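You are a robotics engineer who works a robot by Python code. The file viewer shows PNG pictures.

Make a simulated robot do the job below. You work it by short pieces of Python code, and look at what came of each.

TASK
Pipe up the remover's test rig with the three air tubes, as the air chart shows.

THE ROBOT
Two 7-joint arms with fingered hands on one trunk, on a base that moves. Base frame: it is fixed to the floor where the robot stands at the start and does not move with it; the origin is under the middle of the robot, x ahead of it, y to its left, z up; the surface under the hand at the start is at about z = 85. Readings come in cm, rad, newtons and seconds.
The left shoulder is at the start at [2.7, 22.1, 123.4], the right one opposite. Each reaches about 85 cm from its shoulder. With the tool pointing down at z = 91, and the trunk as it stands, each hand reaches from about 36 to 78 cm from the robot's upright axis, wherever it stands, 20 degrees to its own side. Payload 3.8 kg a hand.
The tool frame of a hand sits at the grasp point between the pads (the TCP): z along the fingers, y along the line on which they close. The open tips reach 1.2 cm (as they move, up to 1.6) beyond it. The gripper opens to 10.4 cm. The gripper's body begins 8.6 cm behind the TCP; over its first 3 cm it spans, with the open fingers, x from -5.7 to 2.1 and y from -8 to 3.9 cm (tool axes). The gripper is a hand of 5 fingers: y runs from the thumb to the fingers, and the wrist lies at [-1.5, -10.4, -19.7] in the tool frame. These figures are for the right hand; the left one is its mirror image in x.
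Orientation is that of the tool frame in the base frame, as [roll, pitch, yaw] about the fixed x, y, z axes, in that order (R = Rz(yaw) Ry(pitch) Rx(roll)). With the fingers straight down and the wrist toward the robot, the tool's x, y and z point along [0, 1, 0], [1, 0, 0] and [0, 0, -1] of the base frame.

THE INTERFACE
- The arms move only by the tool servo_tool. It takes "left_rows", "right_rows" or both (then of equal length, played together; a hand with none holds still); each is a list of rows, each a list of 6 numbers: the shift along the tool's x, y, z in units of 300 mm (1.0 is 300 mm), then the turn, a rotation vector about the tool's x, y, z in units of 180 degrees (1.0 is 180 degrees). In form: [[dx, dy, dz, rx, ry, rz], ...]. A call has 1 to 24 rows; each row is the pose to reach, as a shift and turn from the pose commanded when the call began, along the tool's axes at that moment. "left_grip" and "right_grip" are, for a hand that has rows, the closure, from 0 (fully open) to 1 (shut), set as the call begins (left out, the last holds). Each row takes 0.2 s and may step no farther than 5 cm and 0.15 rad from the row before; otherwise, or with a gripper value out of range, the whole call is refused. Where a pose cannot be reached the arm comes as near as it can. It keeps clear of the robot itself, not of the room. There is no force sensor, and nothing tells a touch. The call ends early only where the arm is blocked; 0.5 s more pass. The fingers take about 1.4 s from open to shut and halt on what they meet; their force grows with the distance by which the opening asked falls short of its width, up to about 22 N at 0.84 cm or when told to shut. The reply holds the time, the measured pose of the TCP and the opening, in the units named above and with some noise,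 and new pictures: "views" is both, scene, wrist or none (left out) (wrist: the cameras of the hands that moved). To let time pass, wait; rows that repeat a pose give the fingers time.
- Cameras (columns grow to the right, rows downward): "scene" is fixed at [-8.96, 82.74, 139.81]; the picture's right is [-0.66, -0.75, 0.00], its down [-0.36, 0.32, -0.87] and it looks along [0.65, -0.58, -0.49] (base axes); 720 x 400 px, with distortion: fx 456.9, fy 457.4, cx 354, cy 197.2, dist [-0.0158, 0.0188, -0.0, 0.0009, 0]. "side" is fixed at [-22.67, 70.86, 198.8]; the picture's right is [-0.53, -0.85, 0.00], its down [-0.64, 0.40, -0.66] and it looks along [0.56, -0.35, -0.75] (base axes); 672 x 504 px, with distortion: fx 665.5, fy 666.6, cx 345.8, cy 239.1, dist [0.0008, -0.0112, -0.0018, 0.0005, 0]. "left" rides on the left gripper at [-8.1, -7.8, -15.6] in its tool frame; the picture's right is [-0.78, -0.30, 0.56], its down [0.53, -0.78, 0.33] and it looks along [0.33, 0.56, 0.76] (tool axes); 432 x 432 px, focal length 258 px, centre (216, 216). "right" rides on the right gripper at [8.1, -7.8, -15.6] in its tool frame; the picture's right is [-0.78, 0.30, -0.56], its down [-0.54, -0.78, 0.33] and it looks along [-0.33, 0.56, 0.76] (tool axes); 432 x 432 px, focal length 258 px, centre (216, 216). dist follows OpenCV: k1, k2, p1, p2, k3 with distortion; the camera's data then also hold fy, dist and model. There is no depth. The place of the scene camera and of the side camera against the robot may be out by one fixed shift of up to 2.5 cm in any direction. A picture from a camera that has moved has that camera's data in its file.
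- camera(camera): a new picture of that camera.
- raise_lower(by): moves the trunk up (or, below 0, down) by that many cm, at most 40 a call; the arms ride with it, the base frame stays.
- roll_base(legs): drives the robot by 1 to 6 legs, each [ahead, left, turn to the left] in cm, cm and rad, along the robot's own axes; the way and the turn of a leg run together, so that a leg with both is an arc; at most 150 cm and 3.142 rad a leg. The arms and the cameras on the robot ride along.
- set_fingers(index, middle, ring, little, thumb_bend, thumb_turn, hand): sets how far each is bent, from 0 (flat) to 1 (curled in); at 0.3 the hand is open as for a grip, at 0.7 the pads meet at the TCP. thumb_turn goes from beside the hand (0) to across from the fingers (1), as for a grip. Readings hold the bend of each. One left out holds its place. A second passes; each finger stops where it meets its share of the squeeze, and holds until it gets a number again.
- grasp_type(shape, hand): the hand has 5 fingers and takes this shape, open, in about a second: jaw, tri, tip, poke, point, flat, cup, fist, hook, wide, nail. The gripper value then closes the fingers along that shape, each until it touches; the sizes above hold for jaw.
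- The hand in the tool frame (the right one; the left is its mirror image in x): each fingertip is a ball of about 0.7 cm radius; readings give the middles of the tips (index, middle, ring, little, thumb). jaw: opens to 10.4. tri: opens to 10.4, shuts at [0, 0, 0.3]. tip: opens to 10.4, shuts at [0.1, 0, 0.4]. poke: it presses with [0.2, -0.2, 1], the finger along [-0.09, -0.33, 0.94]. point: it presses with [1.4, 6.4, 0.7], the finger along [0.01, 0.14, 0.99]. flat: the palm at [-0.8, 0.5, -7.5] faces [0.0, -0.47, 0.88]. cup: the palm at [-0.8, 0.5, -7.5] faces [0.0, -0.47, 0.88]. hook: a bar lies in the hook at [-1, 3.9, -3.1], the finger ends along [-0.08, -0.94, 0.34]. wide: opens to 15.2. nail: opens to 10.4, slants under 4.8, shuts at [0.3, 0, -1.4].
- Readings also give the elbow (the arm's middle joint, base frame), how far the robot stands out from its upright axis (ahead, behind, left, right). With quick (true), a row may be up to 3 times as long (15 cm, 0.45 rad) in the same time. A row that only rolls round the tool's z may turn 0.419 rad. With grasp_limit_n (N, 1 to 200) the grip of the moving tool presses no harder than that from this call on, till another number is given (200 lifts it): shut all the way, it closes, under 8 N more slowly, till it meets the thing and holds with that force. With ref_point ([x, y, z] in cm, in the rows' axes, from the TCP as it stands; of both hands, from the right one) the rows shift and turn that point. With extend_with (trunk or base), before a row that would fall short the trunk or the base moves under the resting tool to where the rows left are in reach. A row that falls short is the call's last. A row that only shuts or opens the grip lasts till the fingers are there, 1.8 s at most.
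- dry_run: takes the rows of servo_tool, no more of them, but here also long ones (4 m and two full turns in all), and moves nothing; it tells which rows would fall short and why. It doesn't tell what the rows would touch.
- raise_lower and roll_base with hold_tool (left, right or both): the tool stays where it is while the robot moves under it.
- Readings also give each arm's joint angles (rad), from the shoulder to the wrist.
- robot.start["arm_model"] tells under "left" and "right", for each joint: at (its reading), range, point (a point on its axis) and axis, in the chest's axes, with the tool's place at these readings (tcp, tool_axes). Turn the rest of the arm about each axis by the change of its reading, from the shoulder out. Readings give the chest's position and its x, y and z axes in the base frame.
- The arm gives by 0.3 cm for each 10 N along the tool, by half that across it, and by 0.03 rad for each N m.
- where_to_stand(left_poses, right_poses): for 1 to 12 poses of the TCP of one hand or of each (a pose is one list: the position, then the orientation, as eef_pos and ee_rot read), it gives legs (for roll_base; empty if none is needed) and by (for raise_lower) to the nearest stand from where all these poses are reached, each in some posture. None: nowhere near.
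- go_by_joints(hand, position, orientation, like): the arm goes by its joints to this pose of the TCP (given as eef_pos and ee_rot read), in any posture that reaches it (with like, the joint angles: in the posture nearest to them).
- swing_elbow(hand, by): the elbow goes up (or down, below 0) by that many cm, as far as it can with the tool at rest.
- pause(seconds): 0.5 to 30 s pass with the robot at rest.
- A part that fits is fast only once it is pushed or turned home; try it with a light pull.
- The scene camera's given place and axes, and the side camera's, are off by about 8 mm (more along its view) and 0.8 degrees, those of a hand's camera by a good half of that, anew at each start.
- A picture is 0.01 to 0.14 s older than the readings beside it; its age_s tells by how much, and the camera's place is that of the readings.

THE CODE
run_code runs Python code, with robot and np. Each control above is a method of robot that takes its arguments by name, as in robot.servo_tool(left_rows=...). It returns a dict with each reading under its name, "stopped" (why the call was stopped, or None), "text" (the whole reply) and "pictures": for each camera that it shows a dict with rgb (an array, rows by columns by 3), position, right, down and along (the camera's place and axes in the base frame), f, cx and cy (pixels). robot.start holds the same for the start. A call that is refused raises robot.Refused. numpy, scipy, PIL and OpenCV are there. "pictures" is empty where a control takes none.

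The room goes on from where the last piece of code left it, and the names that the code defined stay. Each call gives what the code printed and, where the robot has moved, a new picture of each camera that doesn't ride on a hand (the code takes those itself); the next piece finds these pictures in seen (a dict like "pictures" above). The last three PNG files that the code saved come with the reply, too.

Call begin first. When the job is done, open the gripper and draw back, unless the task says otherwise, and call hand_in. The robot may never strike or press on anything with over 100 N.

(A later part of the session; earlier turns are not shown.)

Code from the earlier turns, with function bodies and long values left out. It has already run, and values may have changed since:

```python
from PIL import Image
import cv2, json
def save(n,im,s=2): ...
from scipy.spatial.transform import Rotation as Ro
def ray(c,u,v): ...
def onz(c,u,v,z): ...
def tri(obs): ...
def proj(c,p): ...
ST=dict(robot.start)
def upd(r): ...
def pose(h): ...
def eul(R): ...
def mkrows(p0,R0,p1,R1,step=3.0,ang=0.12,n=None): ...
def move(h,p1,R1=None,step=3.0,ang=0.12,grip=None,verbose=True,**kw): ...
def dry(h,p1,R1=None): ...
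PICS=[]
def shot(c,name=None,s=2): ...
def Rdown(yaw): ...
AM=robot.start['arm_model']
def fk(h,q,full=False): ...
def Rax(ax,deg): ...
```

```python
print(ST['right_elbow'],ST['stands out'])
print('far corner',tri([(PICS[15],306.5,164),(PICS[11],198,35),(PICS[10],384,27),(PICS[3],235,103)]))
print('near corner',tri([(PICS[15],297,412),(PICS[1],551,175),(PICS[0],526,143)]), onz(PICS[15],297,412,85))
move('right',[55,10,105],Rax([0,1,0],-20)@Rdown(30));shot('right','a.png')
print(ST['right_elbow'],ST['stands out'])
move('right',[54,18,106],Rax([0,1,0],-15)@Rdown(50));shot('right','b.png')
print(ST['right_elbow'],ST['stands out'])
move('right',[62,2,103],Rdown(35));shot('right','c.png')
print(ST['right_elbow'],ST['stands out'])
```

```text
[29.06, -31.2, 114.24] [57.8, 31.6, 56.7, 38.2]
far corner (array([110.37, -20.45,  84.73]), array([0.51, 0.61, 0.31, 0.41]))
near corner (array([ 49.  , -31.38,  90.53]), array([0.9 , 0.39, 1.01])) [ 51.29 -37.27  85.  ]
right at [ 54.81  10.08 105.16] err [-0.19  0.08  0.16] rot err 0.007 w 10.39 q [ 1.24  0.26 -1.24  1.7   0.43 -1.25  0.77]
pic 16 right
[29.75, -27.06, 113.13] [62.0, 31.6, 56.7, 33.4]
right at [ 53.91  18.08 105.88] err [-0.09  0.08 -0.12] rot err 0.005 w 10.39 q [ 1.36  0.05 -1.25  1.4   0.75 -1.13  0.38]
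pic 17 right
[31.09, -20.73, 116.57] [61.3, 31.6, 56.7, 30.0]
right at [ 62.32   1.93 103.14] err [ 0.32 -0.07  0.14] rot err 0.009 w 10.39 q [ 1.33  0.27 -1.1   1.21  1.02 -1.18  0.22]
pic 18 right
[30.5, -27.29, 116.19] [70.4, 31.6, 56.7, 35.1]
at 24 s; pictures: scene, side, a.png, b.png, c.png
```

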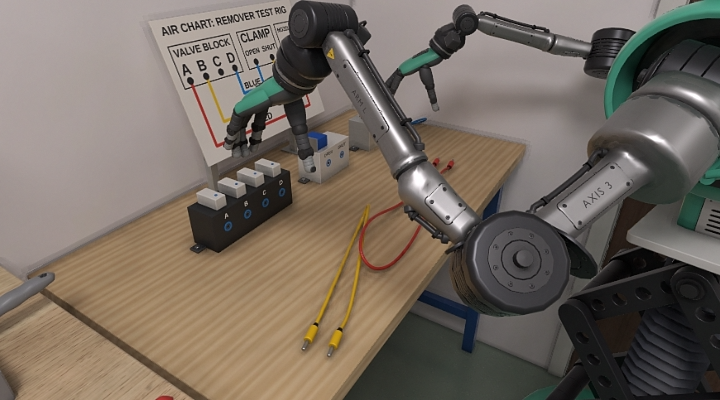

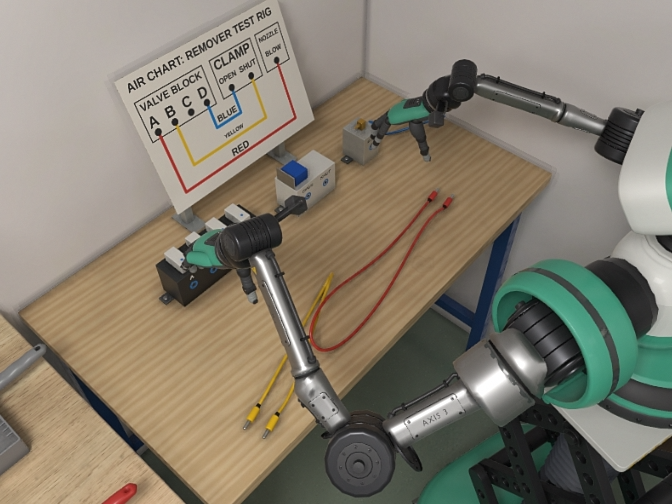

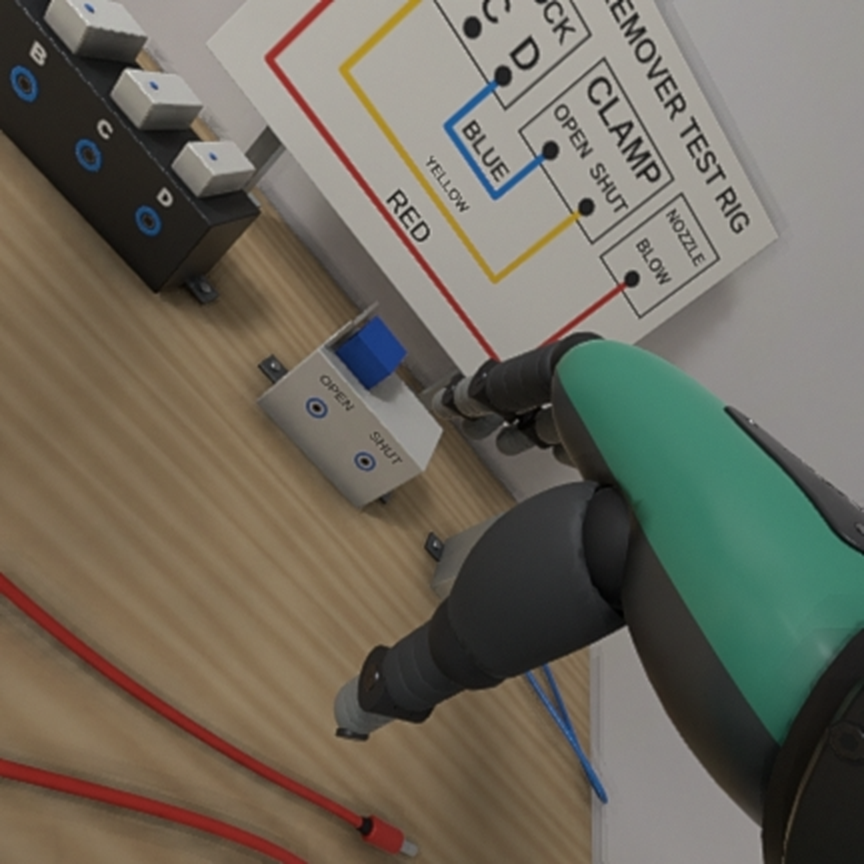

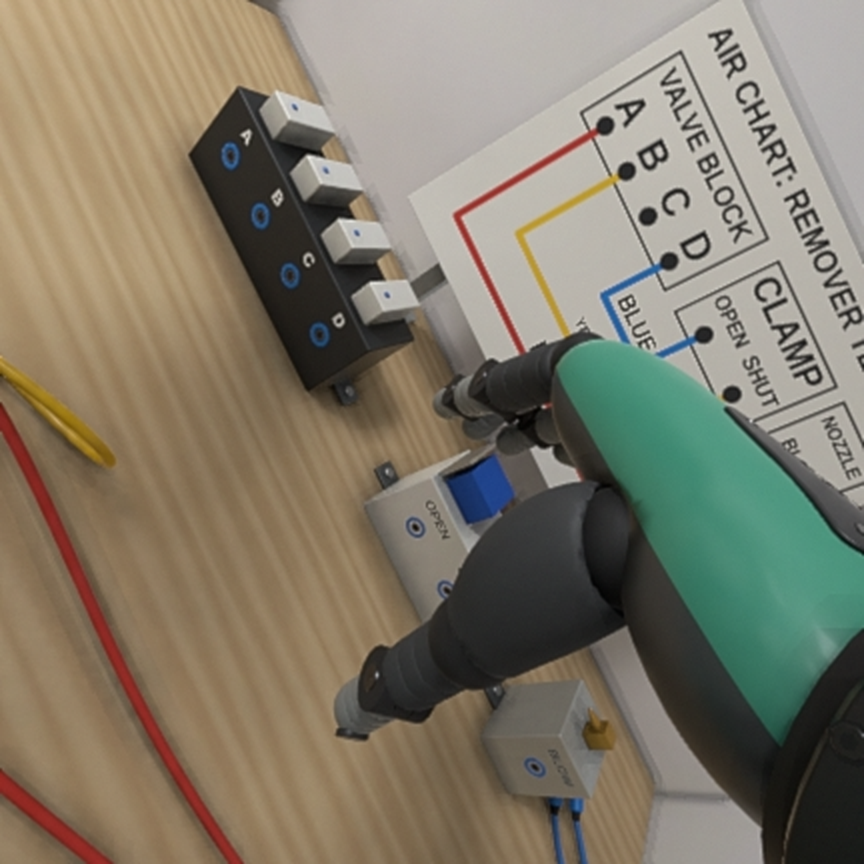

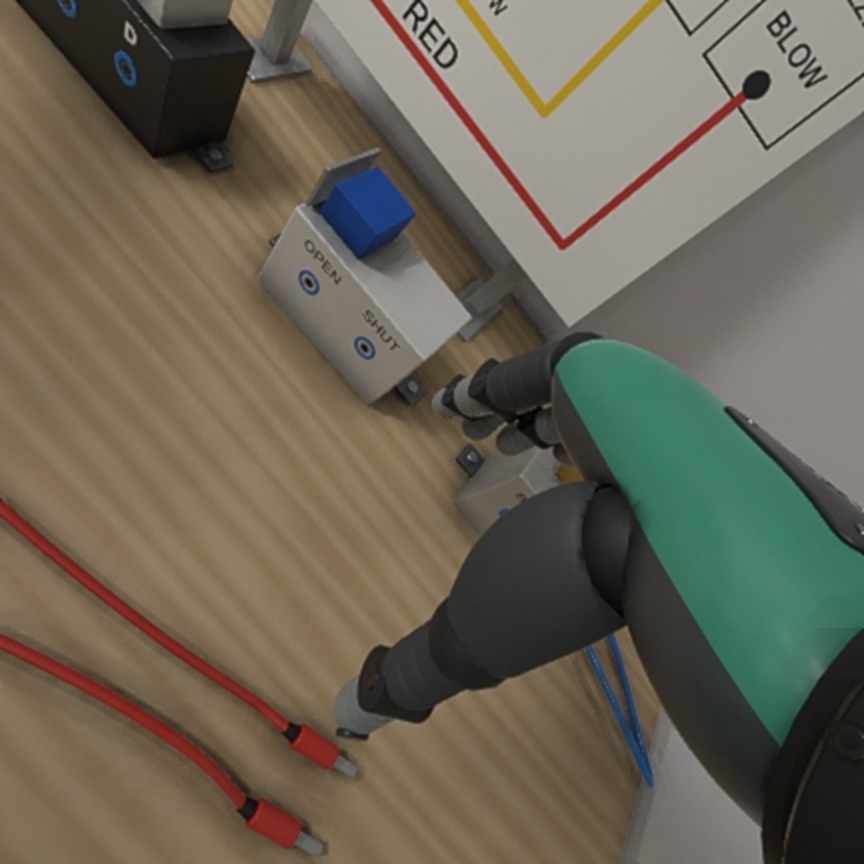

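```python
from scipy.optimize import least_squares
from scipy import ndimage as ndi
man={ # 2x pixel coordinates
2:dict(B=(356,509),C=(387,475),D=(418,440),OPEN=(528,314),SHUT=(567,270),BLOW=(687,132),cA=(158,299),cB=(183,266),cC=(208,232),cD=(234,196),cO=(277,135),cS=(315,84)),
3:dict(OPEN=(20,75),SHUT=(104,118),BLOW=(291,214)),
4:dict(A=(403,489),B=(447,440),C=(492,389),D=(540,335),OPEN=(713,140),SHUT=(777,68),cA=(162,101),cB=(200,45),vC=(433,339),vD=(484,279)),
5:dict(A=(518,394),B=(580,343),C=(648,286),D=(722,224),vA=(459,335),vB=(526,274),vC=(599,207),vD=(680,133)),
6:dict(A=(706,194),B=(801,144),vA=(677,94),vB=(783,29)),
8:dict(A=(495,525),B=(552,474),C=(610,422),D=(670,369),vA=(432,458),vB=(490,405),vC=(549,351),vD=(610,296),cA=(346,151),cB=(385,113),cC=(424,74),cD=(464,34)),
9:dict(B=(430,587),C=(492,547),D=(557,506),OPEN=(803,348),vB=(374,518),vC=(436,475),vD=(501,430),cA=(277,225),cB=(318,189),cC=(361,152),cD=(406,113),cO=(484,45)),
10:dict(A=(268,780),B=(315,728),OPEN=(580,441),SHUT=(638,378),BLOW=(805,197),cA=(97,410),cB=(131,370),cC=(166,330),cD=(200,290),cO=(258,222),cS=(306,166),cN=(374,89)),
11:dict(A=(404,820),D=(446,560),OPEN=(481,340),SHUT=(490,276),BLOW=(515,123),vA=(309,831),vB=(330,726),vD=(367,543),cD=(22,354),cO=(64,259),cS=(95,188),cN=(133,101)),
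12:dict(A=(498,412),B=(569,409),C=(654,405),D=(758,400),vA=(459,347),vB=(536,337),vC=(630,324),vD=(749,309)),
15:dict(OPEN=(250,201),SHUT=(317,244),BLOW=(471,345)),
16:dict(B=(24,84),C=(89,155),D=(148,220),OPEN=(317,408),SHUT=(365,461),vC=(153,87),vD=(213,157),cC=(472,27),cD=(503,76),cO=(550,150),cS=(586,208),cN=(631,279)),
17:dict(A=(230,155),B=(260,215),C=(290,275),D=(319,334),OPEN=(415,527),BLOW=(535,767),vA=(295,107),vB=(326,171),vC=(357,233),vD=(387,295),cA=(605,126),cB=(626,171),cC=(648,216),cD=(669,261),cO=(704,335)),
18:dict(D=(126,68),OPEN=(309,283),SHUT=(364,348),cN=(757,84)),
}
fixed={0:dict(A=(228,226.5),B=(247.5,214),C=(265.5,202.5),D=(282,192),OPEN=(329,162),SHUT=(342,154.5),BLOW=(374,133),cA=(190,81),cB=(206,76),cC=(221,72),cD=(235,68),cO=(256,62),cS=(272,57),cN=(292,52)),
1:dict(A=(194,284.5),B=(214,269),C=(233,254),D=(251.5,240),OPEN=(308,195.5),cA=(158,132),cB=(174.5,122),cC=(191,112),cD=(207,102),cO=(231.5,87.5),cS=(251,75.5),cN=(276.5,60),vA=(182,259.5),vB=(202.5,244),vC=(222.5,229),vD=(241.5,215))}
def refine(p,n,u,v,rad):
    im=p['rgb'].astype(float)
    if n[0]=='c' and n!='C':
        g=im.max(2);s=np.clip(110-g,0,60)
    else:
        s=np.clip((im[...,2]-im[...,0])/(im.sum(2)/3+30)-0.12,0,None)
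    Y,X=np.mgrid[:im.shape[0],:im.shape[1]]
    for i in range(5):
        m=((X-u)**2+(Y-v)**2<rad**2)*s
        if m.sum()<1e-6:return None
        u,v=(m*X).sum()/m.sum(),(m*Y).sum()/m.sum()
    return u,v
OBS=[]
for i,d in list(man.items())+list(fixed.items()):
    for n,(u,v) in d.items():
        if i in man:u,v=u/2-.5,v/2-.5
        rad=(4.5 if n[0]=='v' else 9 if n[0]=='c' else 12) if i in man else (3 if n[0]=='v' else 6 if n[0]=='c' else 8)
        r=refine(PICS[i],n,u,v,rad)
        if r is None or np.hypot(r[0]-u,r[1]-v)>1.5: print('bad',i,n,(u,v),r);r=(u,v)
        OBS.append((i,n,r[0],r[1]))
CAL={c:np.zeros(6) for c in('left','right','scene','side')}
PO=np.zeros(1)
def cal(p,x=None):
    if x is None:x=CAL[p['cam']]
    B=np.c_[p['right'],p['down'],p['along']]
    U,_,Vt=np.linalg.svd(B);B=U@Vt
    c=dict(p);c['position']=p['position']+B@x[:3];B=B@Ro.from_rotvec(x[3:6]).as_matrix()
    c['right'],c['down'],c['along']=B.T
    c['cx']=p['cx']-.5;c['cy']=p['cy']-.5
    return c
def bundle(OBS,sp=0.04,sr=0.0015):
    names=sorted({o[1] for o in OBS});cams=list(CAL);ids=sorted({o[0] for o in OBS if PICS[o[0]]['cam'] in('left','right')})
    L0=np.array([tri([(cal(PICS[i]),u,v) for i,m,u,v in OBS if m==n])[0] for n in names])
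    def un(x):return x[:24].reshape(4,6),x[24:24+L0.size].reshape(-1,3),x[24+L0.size:].reshape(-1,6)
    def f(x):
        C,Lm,E=un(x);cc={}
        for i in {o[0] for o in OBS}:
            cc[i]=cal(PICS[i],C[cams.index(PICS[i]['cam'])]+(E[ids.index(i)] if i in ids else 0))
        r=[(proj(cc[i],Lm[names.index(n)])-[u,v])/0.3 for i,n,u,v in OBS]
        pr=[C[:2]/([.4]*3+[.008]*3),C[2:]/([1.5]*3+[.014]*3),E/([sp]*3+[sr]*3)]
        return np.r_[np.ravel(r),np.concatenate([a.ravel() for a in pr])]
    s=least_squares(f,np.r_[np.ravel([CAL[c] for c in cams]),L0.ravel(),np.zeros(6*len(ids))],loss='soft_l1',x_scale='jac')
    C,Lm,E=un(s.x);cov=np.linalg.inv(s.jac.T@s.jac);sd=un(np.sqrt(np.diag(cov)))
    res=s.fun[:2*len(OBS)].reshape(-1,2)*.3
    print('rms',np.sqrt((res**2).mean()))
    for j,c in enumerate(cams):CAL[c]=C[j].copy();print(c,C[j,:3],np.degrees(C[j,3:]),'sd',sd[0][j,:3])
    for o,r in zip(OBS,res):
        if np.hypot(*r)>.9:print('res',o[:2],r)
    print('E rms',np.sqrt((E[:,:3]**2).mean()),np.degrees(np.sqrt((E[:,3:]**2).mean())))
    return {n:Lm[j] for j,n in enumerate(names)},{n:sd[1][j] for j,n in enumerate(names)}
LM,SD=bundle(OBS)
for n in LM:print(n,LM[n],SD[n])
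```

```text
bad 2 OPEN (263.5, 156.5) (np.float64(261.0), np.float64(158.98915697041588))
bad 2 SHUT (283.0, 134.5) (np.float64(284.6021673800972), np.float64(131.74783733208662))
bad 2 cB (91.0, 132.5) (np.float64(89.2107451231212), np.float64(131.4918452190598))
bad 2 cD (116.5, 97.5) (np.float64(114.90745732255166), np.float64(96.94699011680144))
bad 11 OPEN (240.0, 169.5) (np.float64(239.40983687927286), np.float64(171.32805426002577))
bad 0 BLOW (374, 133) (np.float64(389.1015935835995), np.float64(129.37015324363054))
rms 0.168441953838131
left [ 0.06 -0.74 -0.03] [ 0.03 -0.01  0.62] sd [0.08 0.08 0.09]
right [ 0.23 -0.13  0.14] [-0.17  0.4   0.21] sd [0.12 0.1  0.1 ]
scene [0.55 1.33 0.31] [-0.37 -0.36 -0.03] sd [0.33 0.39 0.26]
side [-0.3   0.5   0.18] [0.17 0.79 0.05] sd [0.63 0.6  0.31]
res (2, 'cC') [0.88 0.44]
res (11, 'SHUT') [0.59 1.33]
E rms 0.015506146711167675 0.044233148101872614
A [63.32 51.92 89.58] [0.08 0.08 0.12]
B [64.85 46.73 89.59] [0.08 0.07 0.12]
BLOW [79.51 -2.89 89.67] [0.15 0.11 0.15]
C [66.37 41.53 89.61] [0.08 0.07 0.12]
D [67.92 36.35 89.59] [0.08 0.07 0.11]
OPEN [72.96 19.15 89.64] [0.1  0.08 0.12]
SHUT [74.59 13.42 89.72] [0.11 0.08 0.12]
cA [ 83.23  46.45 113.1 ] [0.11 0.1  0.12]
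cB [ 84.42  42.4  113.11] [0.11 0.1  0.12]
cC [ 85.59  38.36 113.07] [0.11 0.1  0.12]
cD [ 86.77  34.32 113.1 ] [0.12 0.1  0.12]
cN [ 92.51  14.77 113.1 ] [0.15 0.11 0.13]
cO [ 88.74  27.67 113.09] [0.13 0.1  0.13]
cS [ 90.31  22.23 113.11] [0.14 0.1  0.13]
vA [65.22 52.46 95.97] [0.08 0.08 0.12]
vB [66.76 47.28 95.97] [0.08 0.07 0.11]
vC [68.3  42.1  95.97] [0.08 0.07 0.11]
vD [69.84 36.91 95.96] [0.08 0.07 0.11]
at 24 s; pictures: none, as the robot has not moved
```

```python
TH=np.radians(16.46);EN=np.array([np.cos(TH),np.sin(TH),0]);EL=np.array([-np.sin(TH),np.cos(TH),0]);EZ=np.array([0,0,1.])
BT=np.c_[EN,EL,EZ]
def T(p):return BT.T@np.array(p,float)
def W(n,l=None,z=None):
    return BT@np.array(n if l is None else [n,l,z],float)
def t2(*obs,s=2):
    p,e=tri([(cal(PICS[i]),(u+.5)/s-.5,(v+.5)/s-.5) for i,u,v in obs]);return T(p),e
for n in LM:print(n,T(LM[n]))
print('valve front bottom L',t2((4,408,525),(5,511,440),(6,668,256),(8,497,583),(10,286,818),(17,190,154)))
print('valve front bottom R',t2((4,587,327),(5,773,228),(8,728,378),(9,624,514),(16,158,292),(17,310,392)))
print('valve front top L',t2((6,640,181),(8,429,523),(10,196,799),(12,436,391)))
print('chart bl',t2((4,341,315),(5,472,179),(8,459,347),(12,576,190),(16,206,43),(17,408,197)))
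print('chart br',t2((2,526,120),(9,854,81),(10,575,206),(11,357,178),(15,473,173),(18,567,326)))
print('chart tl',t2((8,197,60),(9,133,118),(2,0,243)))
print('clamp top front R',t2((10,642,305),(11,473,218),(3,158,103)))
print('nozzle top FL',t2((10,762,180),(17,549,710)))
print('nozzle top FR',t2((10,817,120),(17,588,797),(11,503,69)))
print('y1 tip',t2((6,638,717),(12,312,778)),'y1 sleeve end',t2((6,712,686),(12,355,780)),'y1 sleeve start',t2((6,666,705),(12,327,779)))
print('y2 tip',t2((6,680,799),(12,310,840)),'y2 sleeve end',t2((6,763,770),(12,354,846)))
print('r1 tip',t2((3,266,398),(15,428,543),(18,356,773),(16,415,852)),'r1 back',t2((3,206,388),(15,377,530),(18,288,729),(16,362,823)))
print('r2 tip',t2((3,264,437),(15,425,589),(18,324,849)),'r2 back',t2((3,202,430),(15,371,579),(18,243,803)))
print('b loop',t2((3,465,350),(16,604,800),(18,649,785)))
print('y loop',t2((4,838,442),(11,755,517),(17,112,464)))
for n,(i,u,v) in dict(b1=(3,364,208),b1b=(3,382,243),b2=(3,340,206),b2b=(3,357,248)).items():print(n,T(onz(cal(PICS[i]),u/2,v/2,85.5)))
for n,(u,v) in dict(c1=(20,315),c2=(363,77),c3=(551,175),c4=(240,504),c5=(205,504)).items(): print(n,T(onz(cal(PICS[1]),u,v,85)))
```

```text
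A [75.43 31.85 89.58]
B [75.43 26.44 89.59]
BLOW [ 75.43 -25.3   89.67]
C [75.42 21.02 89.61]
D [75.44 15.61 89.59]
OPEN [75.39 -2.31 89.64]
SHUT [75.33 -8.27 89.72]
cA [ 92.98  20.96 113.1 ]
cB [ 92.98  16.74 113.11]
cC [ 92.95  12.54 113.07]
cD [ 92.93   8.33 113.1 ]
cN [ 92.9  -12.05 113.1 ]
cO [ 92.94   1.39 113.09]
cS [ 92.91  -4.27 113.11]
vA [77.41 31.83 95.97]
vB [77.42 26.43 95.97]
vC [77.43 21.02 95.97]
vD [77.43 15.61 95.96]
valve front bottom L (array([75.52, 35.  , 85.32]), array([0.08, 0.13, 0.09, 0.08, 0.07, 0.23]))
valve front bottom R (array([75.72, 12.2 , 85.17]), array([0.07, 0.23, 0.05, 0.1 , 0.08, 0.3 ]))
valve front top L (array([75.6 , 35.08, 93.29]), array([0.12, 0.15, 0.08, 0.08]))
chart bl (array([86.99, 24.69, 96.69]), array([0.12, 0.15, 0.06, 0.07, 0.02, 0.21]))
chart br (array([ 87.1 , -17.3 ,  96.59]), array([0.04, 0.09, 0.14, 0.05, 0.24, 0.19]))
chart tl (array([ 97.17,  24.71, 124.7 ]), array([0.09, 0.05, 0.07]))
clamp top front R (array([ 75.97, -11.88,  93.17]), array([0.14, 0.31, 0.29]))
nozzle top FL (array([ 56.34,  -5.18, 108.44]), array([0.4, 0.4]))
nozzle top FR (array([ 74.98, -27.5 ,  93.6 ]), array([0.05, 0.14, 0.14]))
y1 tip (array([46.28, 45.68, 85.93]), array([0.03, 0.03])) y1 sleeve end (array([47.44, 41.48, 85.77]), array([0.03, 0.03])) y1 sleeve start (array([46.76, 44.  , 86.05]), array([0., 0.]))
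y2 tip (array([42.43, 44.66, 85.78]), array([0.04, 0.04])) y2 sleeve end (array([43.59, 40.42, 85.75]), array([0.03, 0.03]))
r1 tip (array([ 56.34, -27.77,  85.66]), array([0.13, 0.09, 0.02, 0.07])) r1 back (array([ 55.45, -22.53,  85.9 ]), array([0.02, 0.05, 0.02, 0.01]))
r2 tip (array([ 52.54, -28.45,  85.63]), array([0.04, 0.11, 0.11])) r2 back (array([ 51.61, -23.17,  85.66]), array([0.02, 0.05, 0.06]))
b loop (array([ 70.29, -49.49,  87.46]), array([0.23, 0.03, 0.22]))
y loop (array([56.42, 10.87, 88.82]), array([0.03, 0.15, 0.18]))
b1 [ 86.61 -34.57  85.5 ]
b1b [ 82.55 -37.64  85.5 ]
b2 [ 84.8  -31.49  85.5 ]
b2b [ 79.75 -34.49  85.5 ]
c1 [99.13 58.72 85.  ]
c2 [ 99.45 -51.24  85.  ]
c3 [ 38.21 -50.8   85.  ]
c4 [37.24 55.29 85.  ]
c5 [41.65 59.16 85.  ]
at 24 s; pictures: none, as the robot has not moved
```

```python
def grip(h,g,n=1,**kw):
    r=upd(robot.servo_tool(**{h+'_rows':[[0]*6]*n,h+'_grip':g},**kw));print(h,'w',ST[h+'_grip_width'],'bend',ST[h+'_bend']);return r
for s in('tri','tip','nail'):
    upd(robot.grasp_type(shape=s,hand='left'));print(s,ST['left_grip_width'],ST['left_fingertips'])
    for g in(0.6,0.75,0.87):
        grip('left',g);print('  ',g,ST['left_fingertips'])
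    shot('left',s+'.png')
```

```text
tri 10.19 [[-0.76, 5.88, 0.37], [0.95, 5.84, 0.44], [2.49, -0.71, -5.15], [3.55, -0.92, -5.48], [0.02, -5.84, 0.19]]
left w 4.11 bend [0.55, 0.55, 0.95, 0.96, 0.54, 1.0]
   0.6 [[-0.93, 2.69, 0.43], [0.88, 2.7, 0.38], [2.57, -0.77, -5.47], [3.55, -0.75, -6.32], [-0.05, -2.74, 0.27]]
left w 2.42 bend [0.6, 0.6, 0.95, 0.96, 0.61, 1.0]
   0.75 [[-0.92, 1.81, 0.4], [0.91, 2.05, 0.34], [2.45, -0.74, -5.63], [3.74, -0.82, -6.23], [0.0, -1.97, 0.31]]
left w 1.48 bend [0.68, 0.67, 0.96, 0.97, 0.65, 1.0]
   0.87 [[-0.81, 1.18, 0.26], [0.92, 1.24, 0.23], [2.45, -0.74, -5.63], [3.51, -0.8, -6.34], [-0.01, -1.07, 0.26]]
pic 19 left
tip 9.69 [[0.0, 5.56, 0.21], [0.97, -0.42, -4.6], [2.45, -0.74, -5.63], [3.57, -0.78, -6.12], [0.06, -5.89, 0.22]]
left w 3.99 bend [0.54, 0.93, 0.95, 0.96, 0.54, 1.0]
   0.6 [[0.0, 2.73, 0.48], [0.86, -0.35, -4.68], [2.55, -0.73, -5.48], [3.57, -0.78, -6.12], [0.0, -2.87, 0.34]]
left w 2.4 bend [0.63, 0.93, 0.96, 0.97, 0.6, 1.0]
   0.75 [[-0.08, 1.6, 0.29], [0.92, -0.38, -4.88], [2.53, -0.73, -5.6], [3.57, -0.78, -6.12], [-0.01, -1.78, 0.22]]
left w 1.14 bend [0.65, 0.93, 0.95, 0.96, 0.65, 1.0]
   0.87 [[-0.02, 1.14, 0.42], [0.88, -0.48, -4.7], [2.49, -0.65, -5.49], [3.57, -0.78, -6.12], [0.01, -1.38, 0.27]]
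pic 20 left
nail 9.66 [[-0.06, 5.84, 0.33], [0.88, -0.48, -4.7], [2.49, -0.65, -5.49], [3.57, -0.78, -6.12], [0.03, -5.7, 0.21]]
left w 4.15 bend [0.63, 0.93, 0.95, 0.96, 0.42, 1.0]
   0.6 [[-0.13, 2.84, -1.38], [0.88, -0.48, -4.7], [2.49, -0.65, -5.49], [3.64, -0.82, -6.13], [-0.13, -2.88, -1.46]]
left w 2.63 bend [0.72, 0.93, 0.95, 0.96, 0.5, 1.0]
   0.75 [[-0.26, 1.9, -1.44], [0.88, -0.48, -4.7], [2.49, -0.65, -5.57], [3.59, -0.85, -6.23], [-0.19, -2.12, -1.67]]
left w 1.34 bend [0.73, 0.93, 0.95, 0.96, 0.5, 1.0]
   0.87 [[-0.29, 1.37, -1.39], [0.88, -0.48, -4.7], [2.51, -0.67, -5.49], [3.59, -0.85, -6.23], [-0.27, -1.53, -1.48]]
pic 21 left
at 40 s; pictures: scene, side, tri.png, tip.png, nail.png
```

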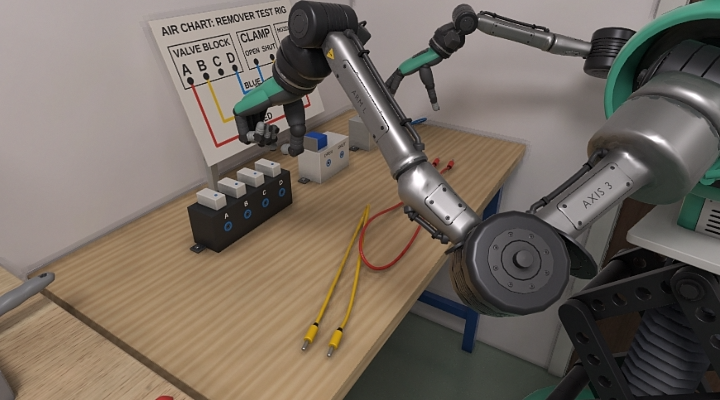

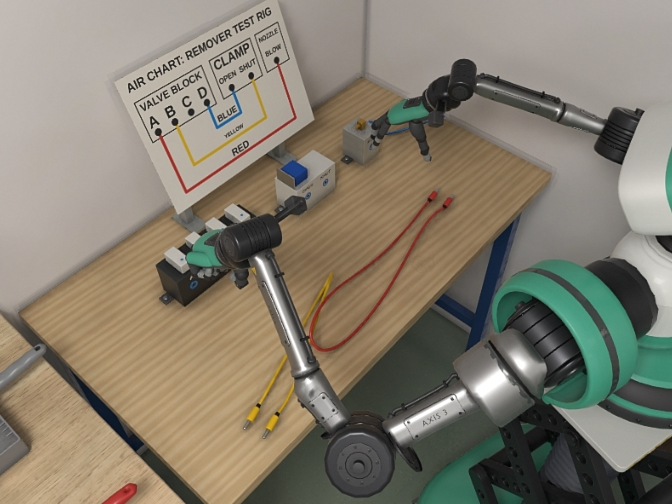

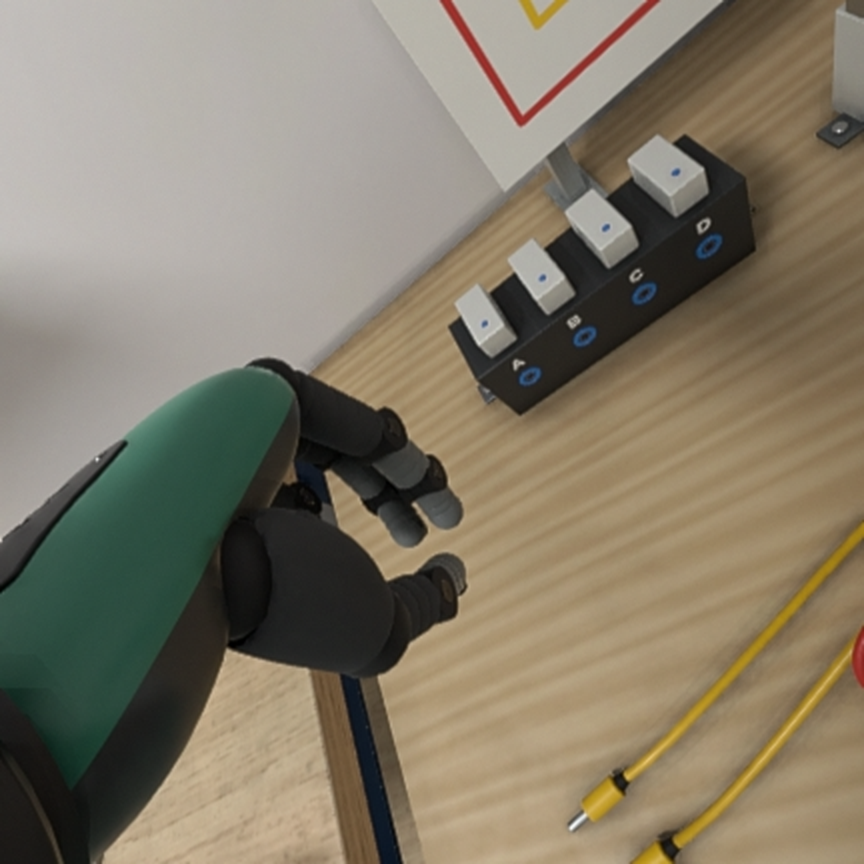

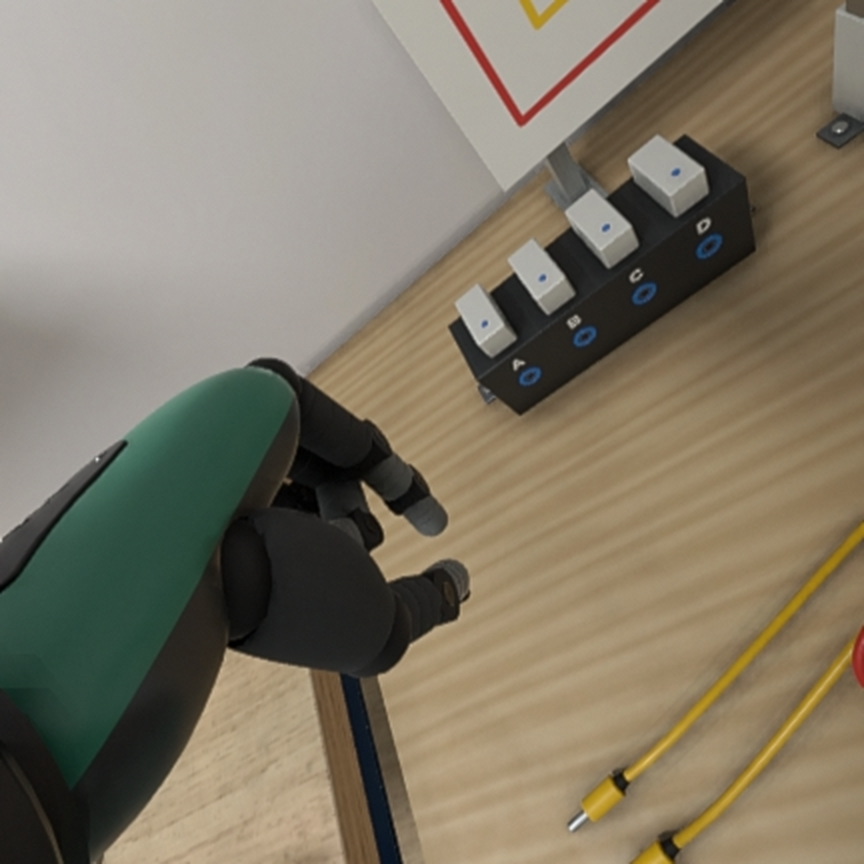

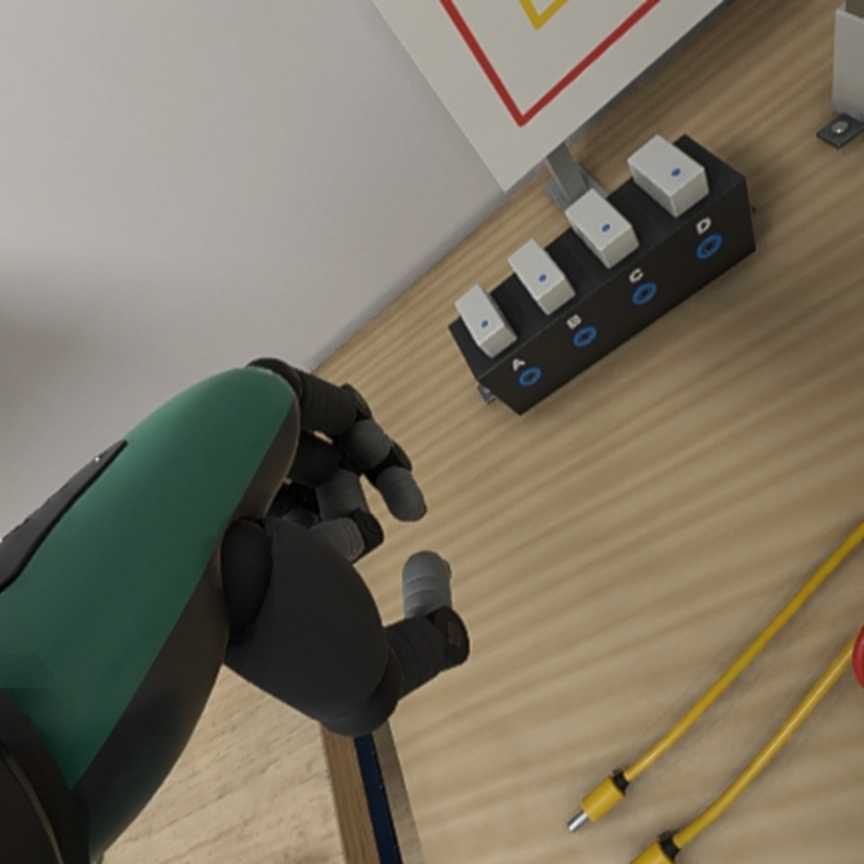

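```python
def RB(yaw): return Rdown(yaw+16.46)   # yaw in bench frame
def crop(p,pt,half,name=None,s=8):
    u,v=proj(cal(p),pt);u=int(round(u));v=int(round(v))
    im=Image.fromarray(p['rgb']).crop((u-half,v-half,u+half,v+half)).resize((2*half*s,2*half*s),Image.BICUBIC)
    if name:im.save(name)
    return im
def ortho(p,c,ex,ey,w,h,ppc=100,name=None,grid=True):
    c=np.array(c,float);cc=cal(p)
    X,Y=np.meshgrid((np.arange(int(w*ppc))-w*ppc/2)/ppc,(np.arange(int(h*ppc))-h*ppc/2)/ppc)
    Q=c+X[...,None]*ex-Y[...,None]*ey
    uv=proj(cc,Q.reshape(-1,3)).astype(np.float32).reshape(2,*X.shape)
    im=cv2.remap(p['rgb'],uv[0],uv[1],cv2.INTER_CUBIC)
    if grid:
        im=im.copy()
        for a in range(-int(w/2),int(w/2)+1):
            for b in range(-int(h/2),int(h/2)+1):
                cv2.circle(im,(int(round((w/2+a)*ppc)),int(round((h/2+b)*ppc))),3 if a==b==0 else 1,(0,255,0),-1)
    if name:Image.fromarray(im).save(name)
    return im
upd(robot.grasp_type(shape='tri',hand='left'));grip('left',0.7)
move('left',W(48,50,93),RB(0));p=shot('left','a.png')
ortho(p,W(45,42,85.8),-EL,EN,10,8,name='b.png')
move('left',W(66,42,96),Rax(EL,-25)@RB(0));p=shot('left')
ortho(p,LM['A']-2.7*EL,-EL,EZ,10,6,name='c.png');
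```

```text
left w 3.12 bend [0.58, 0.58, 0.95, 0.97, 0.58, 1.0]
left at [32.05 61.61 93.33] err [0.18 0.06 0.33] rot err 0.005 w 3.17 q [-0.26  0.62  0.93  1.78  0.89 -1.38 -0.29]
pic 22 left
left at [51.27 59.02 95.64] err [-0.12  0.04 -0.36] rot err 0.007 w 3.17 q [ 0.11  0.58  0.56  1.6   0.7  -0.87 -0.24]
pic 23 left
at 47 s; pictures: scene, side, a.png, b.png, c.png
```

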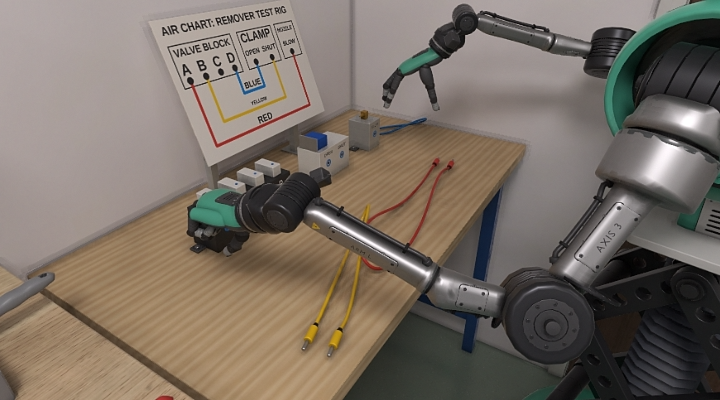

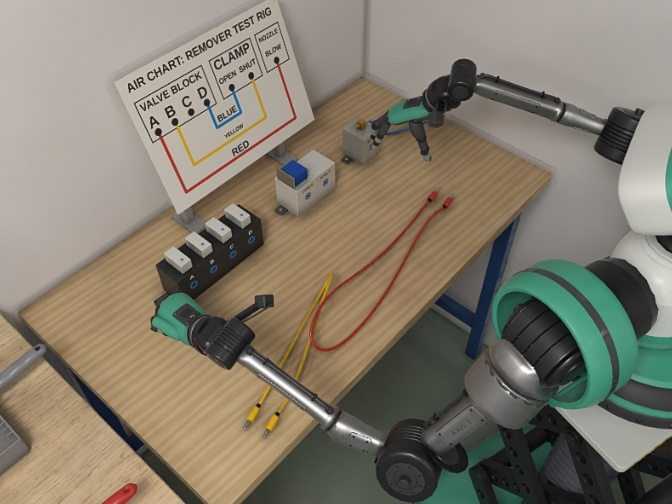

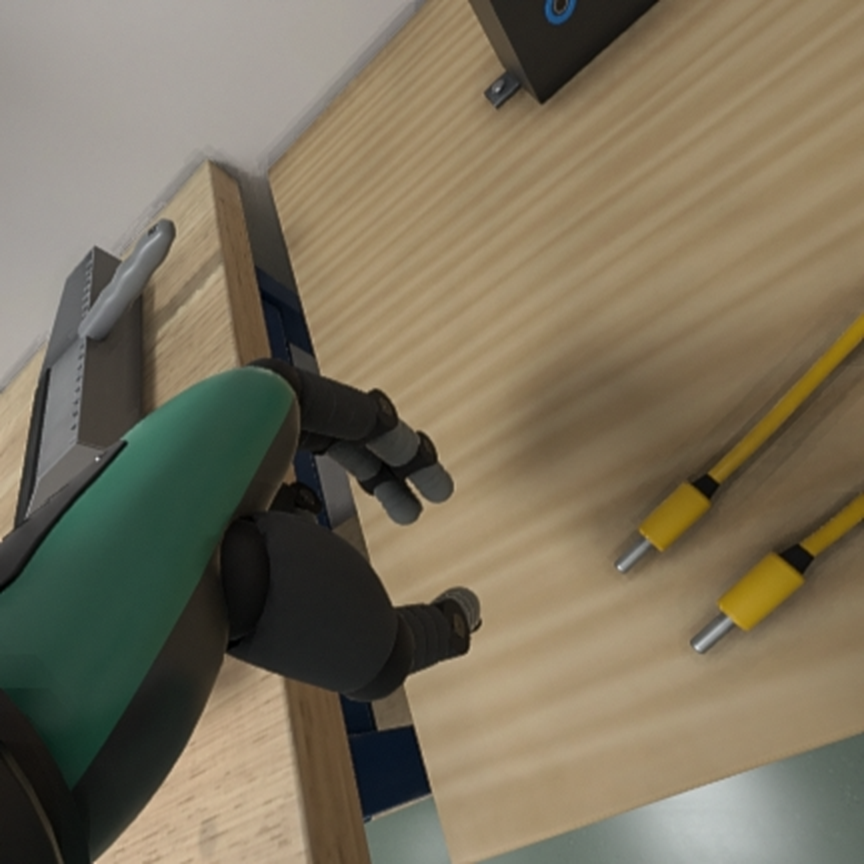

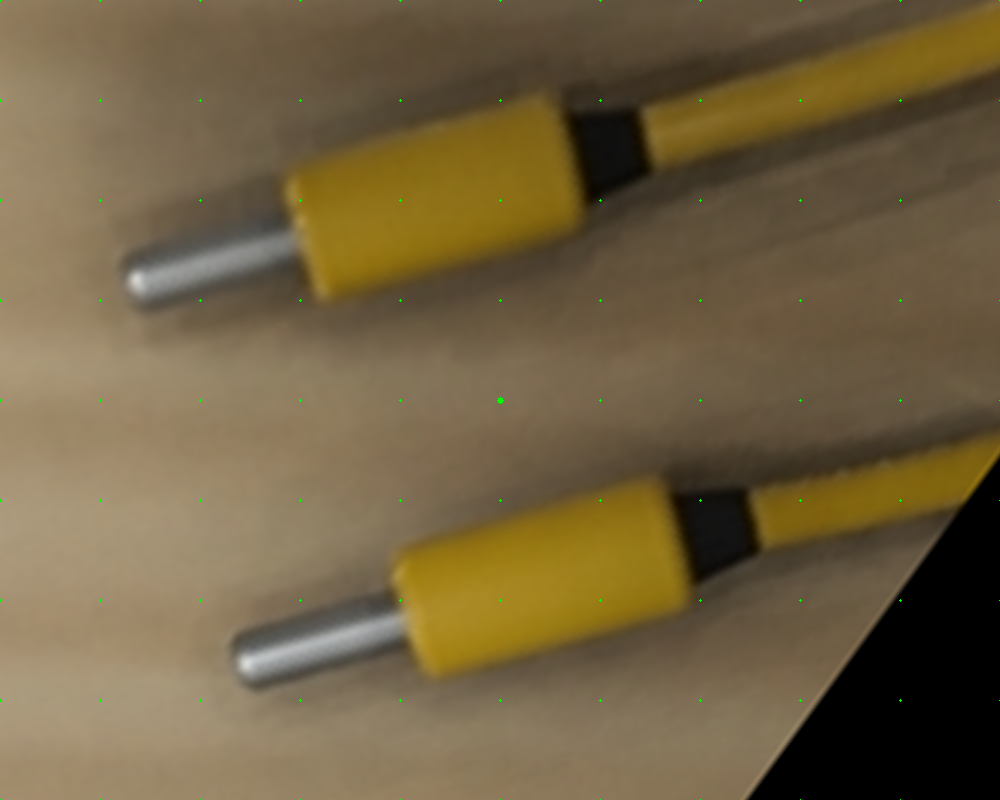

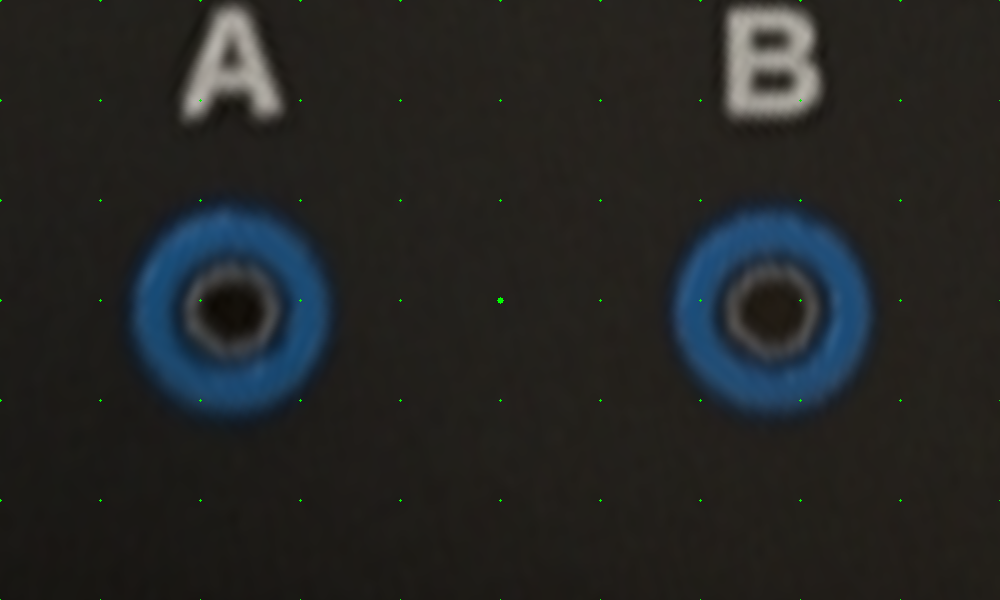

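```python
move('left',W(52,36,108),RB(10))
s=shot('scene','a.png');d=shot('side','b.png')
print(tri([(cal(s),560,305),(cal(d),494,405)]))
print('base front',onz(cal(PICS[2]),408,405,20),onz(cal(PICS[2]),408,405,30),onz(cal(PICS[3]),45,415,20))
print('base',[onz(cal(d),u,v,z) for z in (20,30) for u,v in((420,500),(450,462),(495,437))])
def ik(h,p,R,q0=None,chest=None,nrand=0):
    m=AM[h];lo,hi=np.array(m['range']).T
    if q0 is None:q0=np.array(ST[h+'_joint angles'])
    def f(q):
        a,b=fk(h,q);return np.r_[a-p,30*Ro.from_matrix(b.T@R).as_rotvec(),0.02*(q-q0)]
    s=least_squares(f,np.clip(q0,lo+.06,hi-.06),bounds=(lo+.05,hi-.05))
    return s.x,np.linalg.norm(s.fun[:6])
def Rplug(h,phi,tilt):
    # plug tip points to bench heading phi, out of the index side; hand leans back by tilt
    a=np.radians(phi+16.46);d=np.array([np.cos(a),np.sin(a),0]);s=np.cross(EZ,d)
    return Rax(s,-tilt)@RB(phi+(90 if h=='left' else -90))
print(Rplug('left',0,20).T@EN,Rplug('right',0,20).T@EN)
```

```text
left at [ 39.8   49.48 108.25] err [0.13 0.22 0.25] rot err 0.004 w 3.17 q [ 0.17  0.77  0.59  2.1   0.65 -1.84  0.3 ]
pic 24 scene
pic 25 side
(array([12.73, 13.05, 80.2 ]), array([0.23, 0.23]))
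base front [17.19 27.77 20.  ] [18.87 26.68 30.  ] [ 18.   -26.96  20.  ]
base [array([19.92, 18.34, 20.  ]), array([23.82,  5.09, 20.  ]), array([ 22.71, -10.27,  20.  ]), array([17.53, 21.31, 30.  ]), array([21.21,  8.8 , 30.  ]), array([20.17, -5.7 , 30.  ])]
[-0.94  0.    0.34] [0.94 0.   0.34]
at 49 s; pictures: scene, side, a.png, b.png
```

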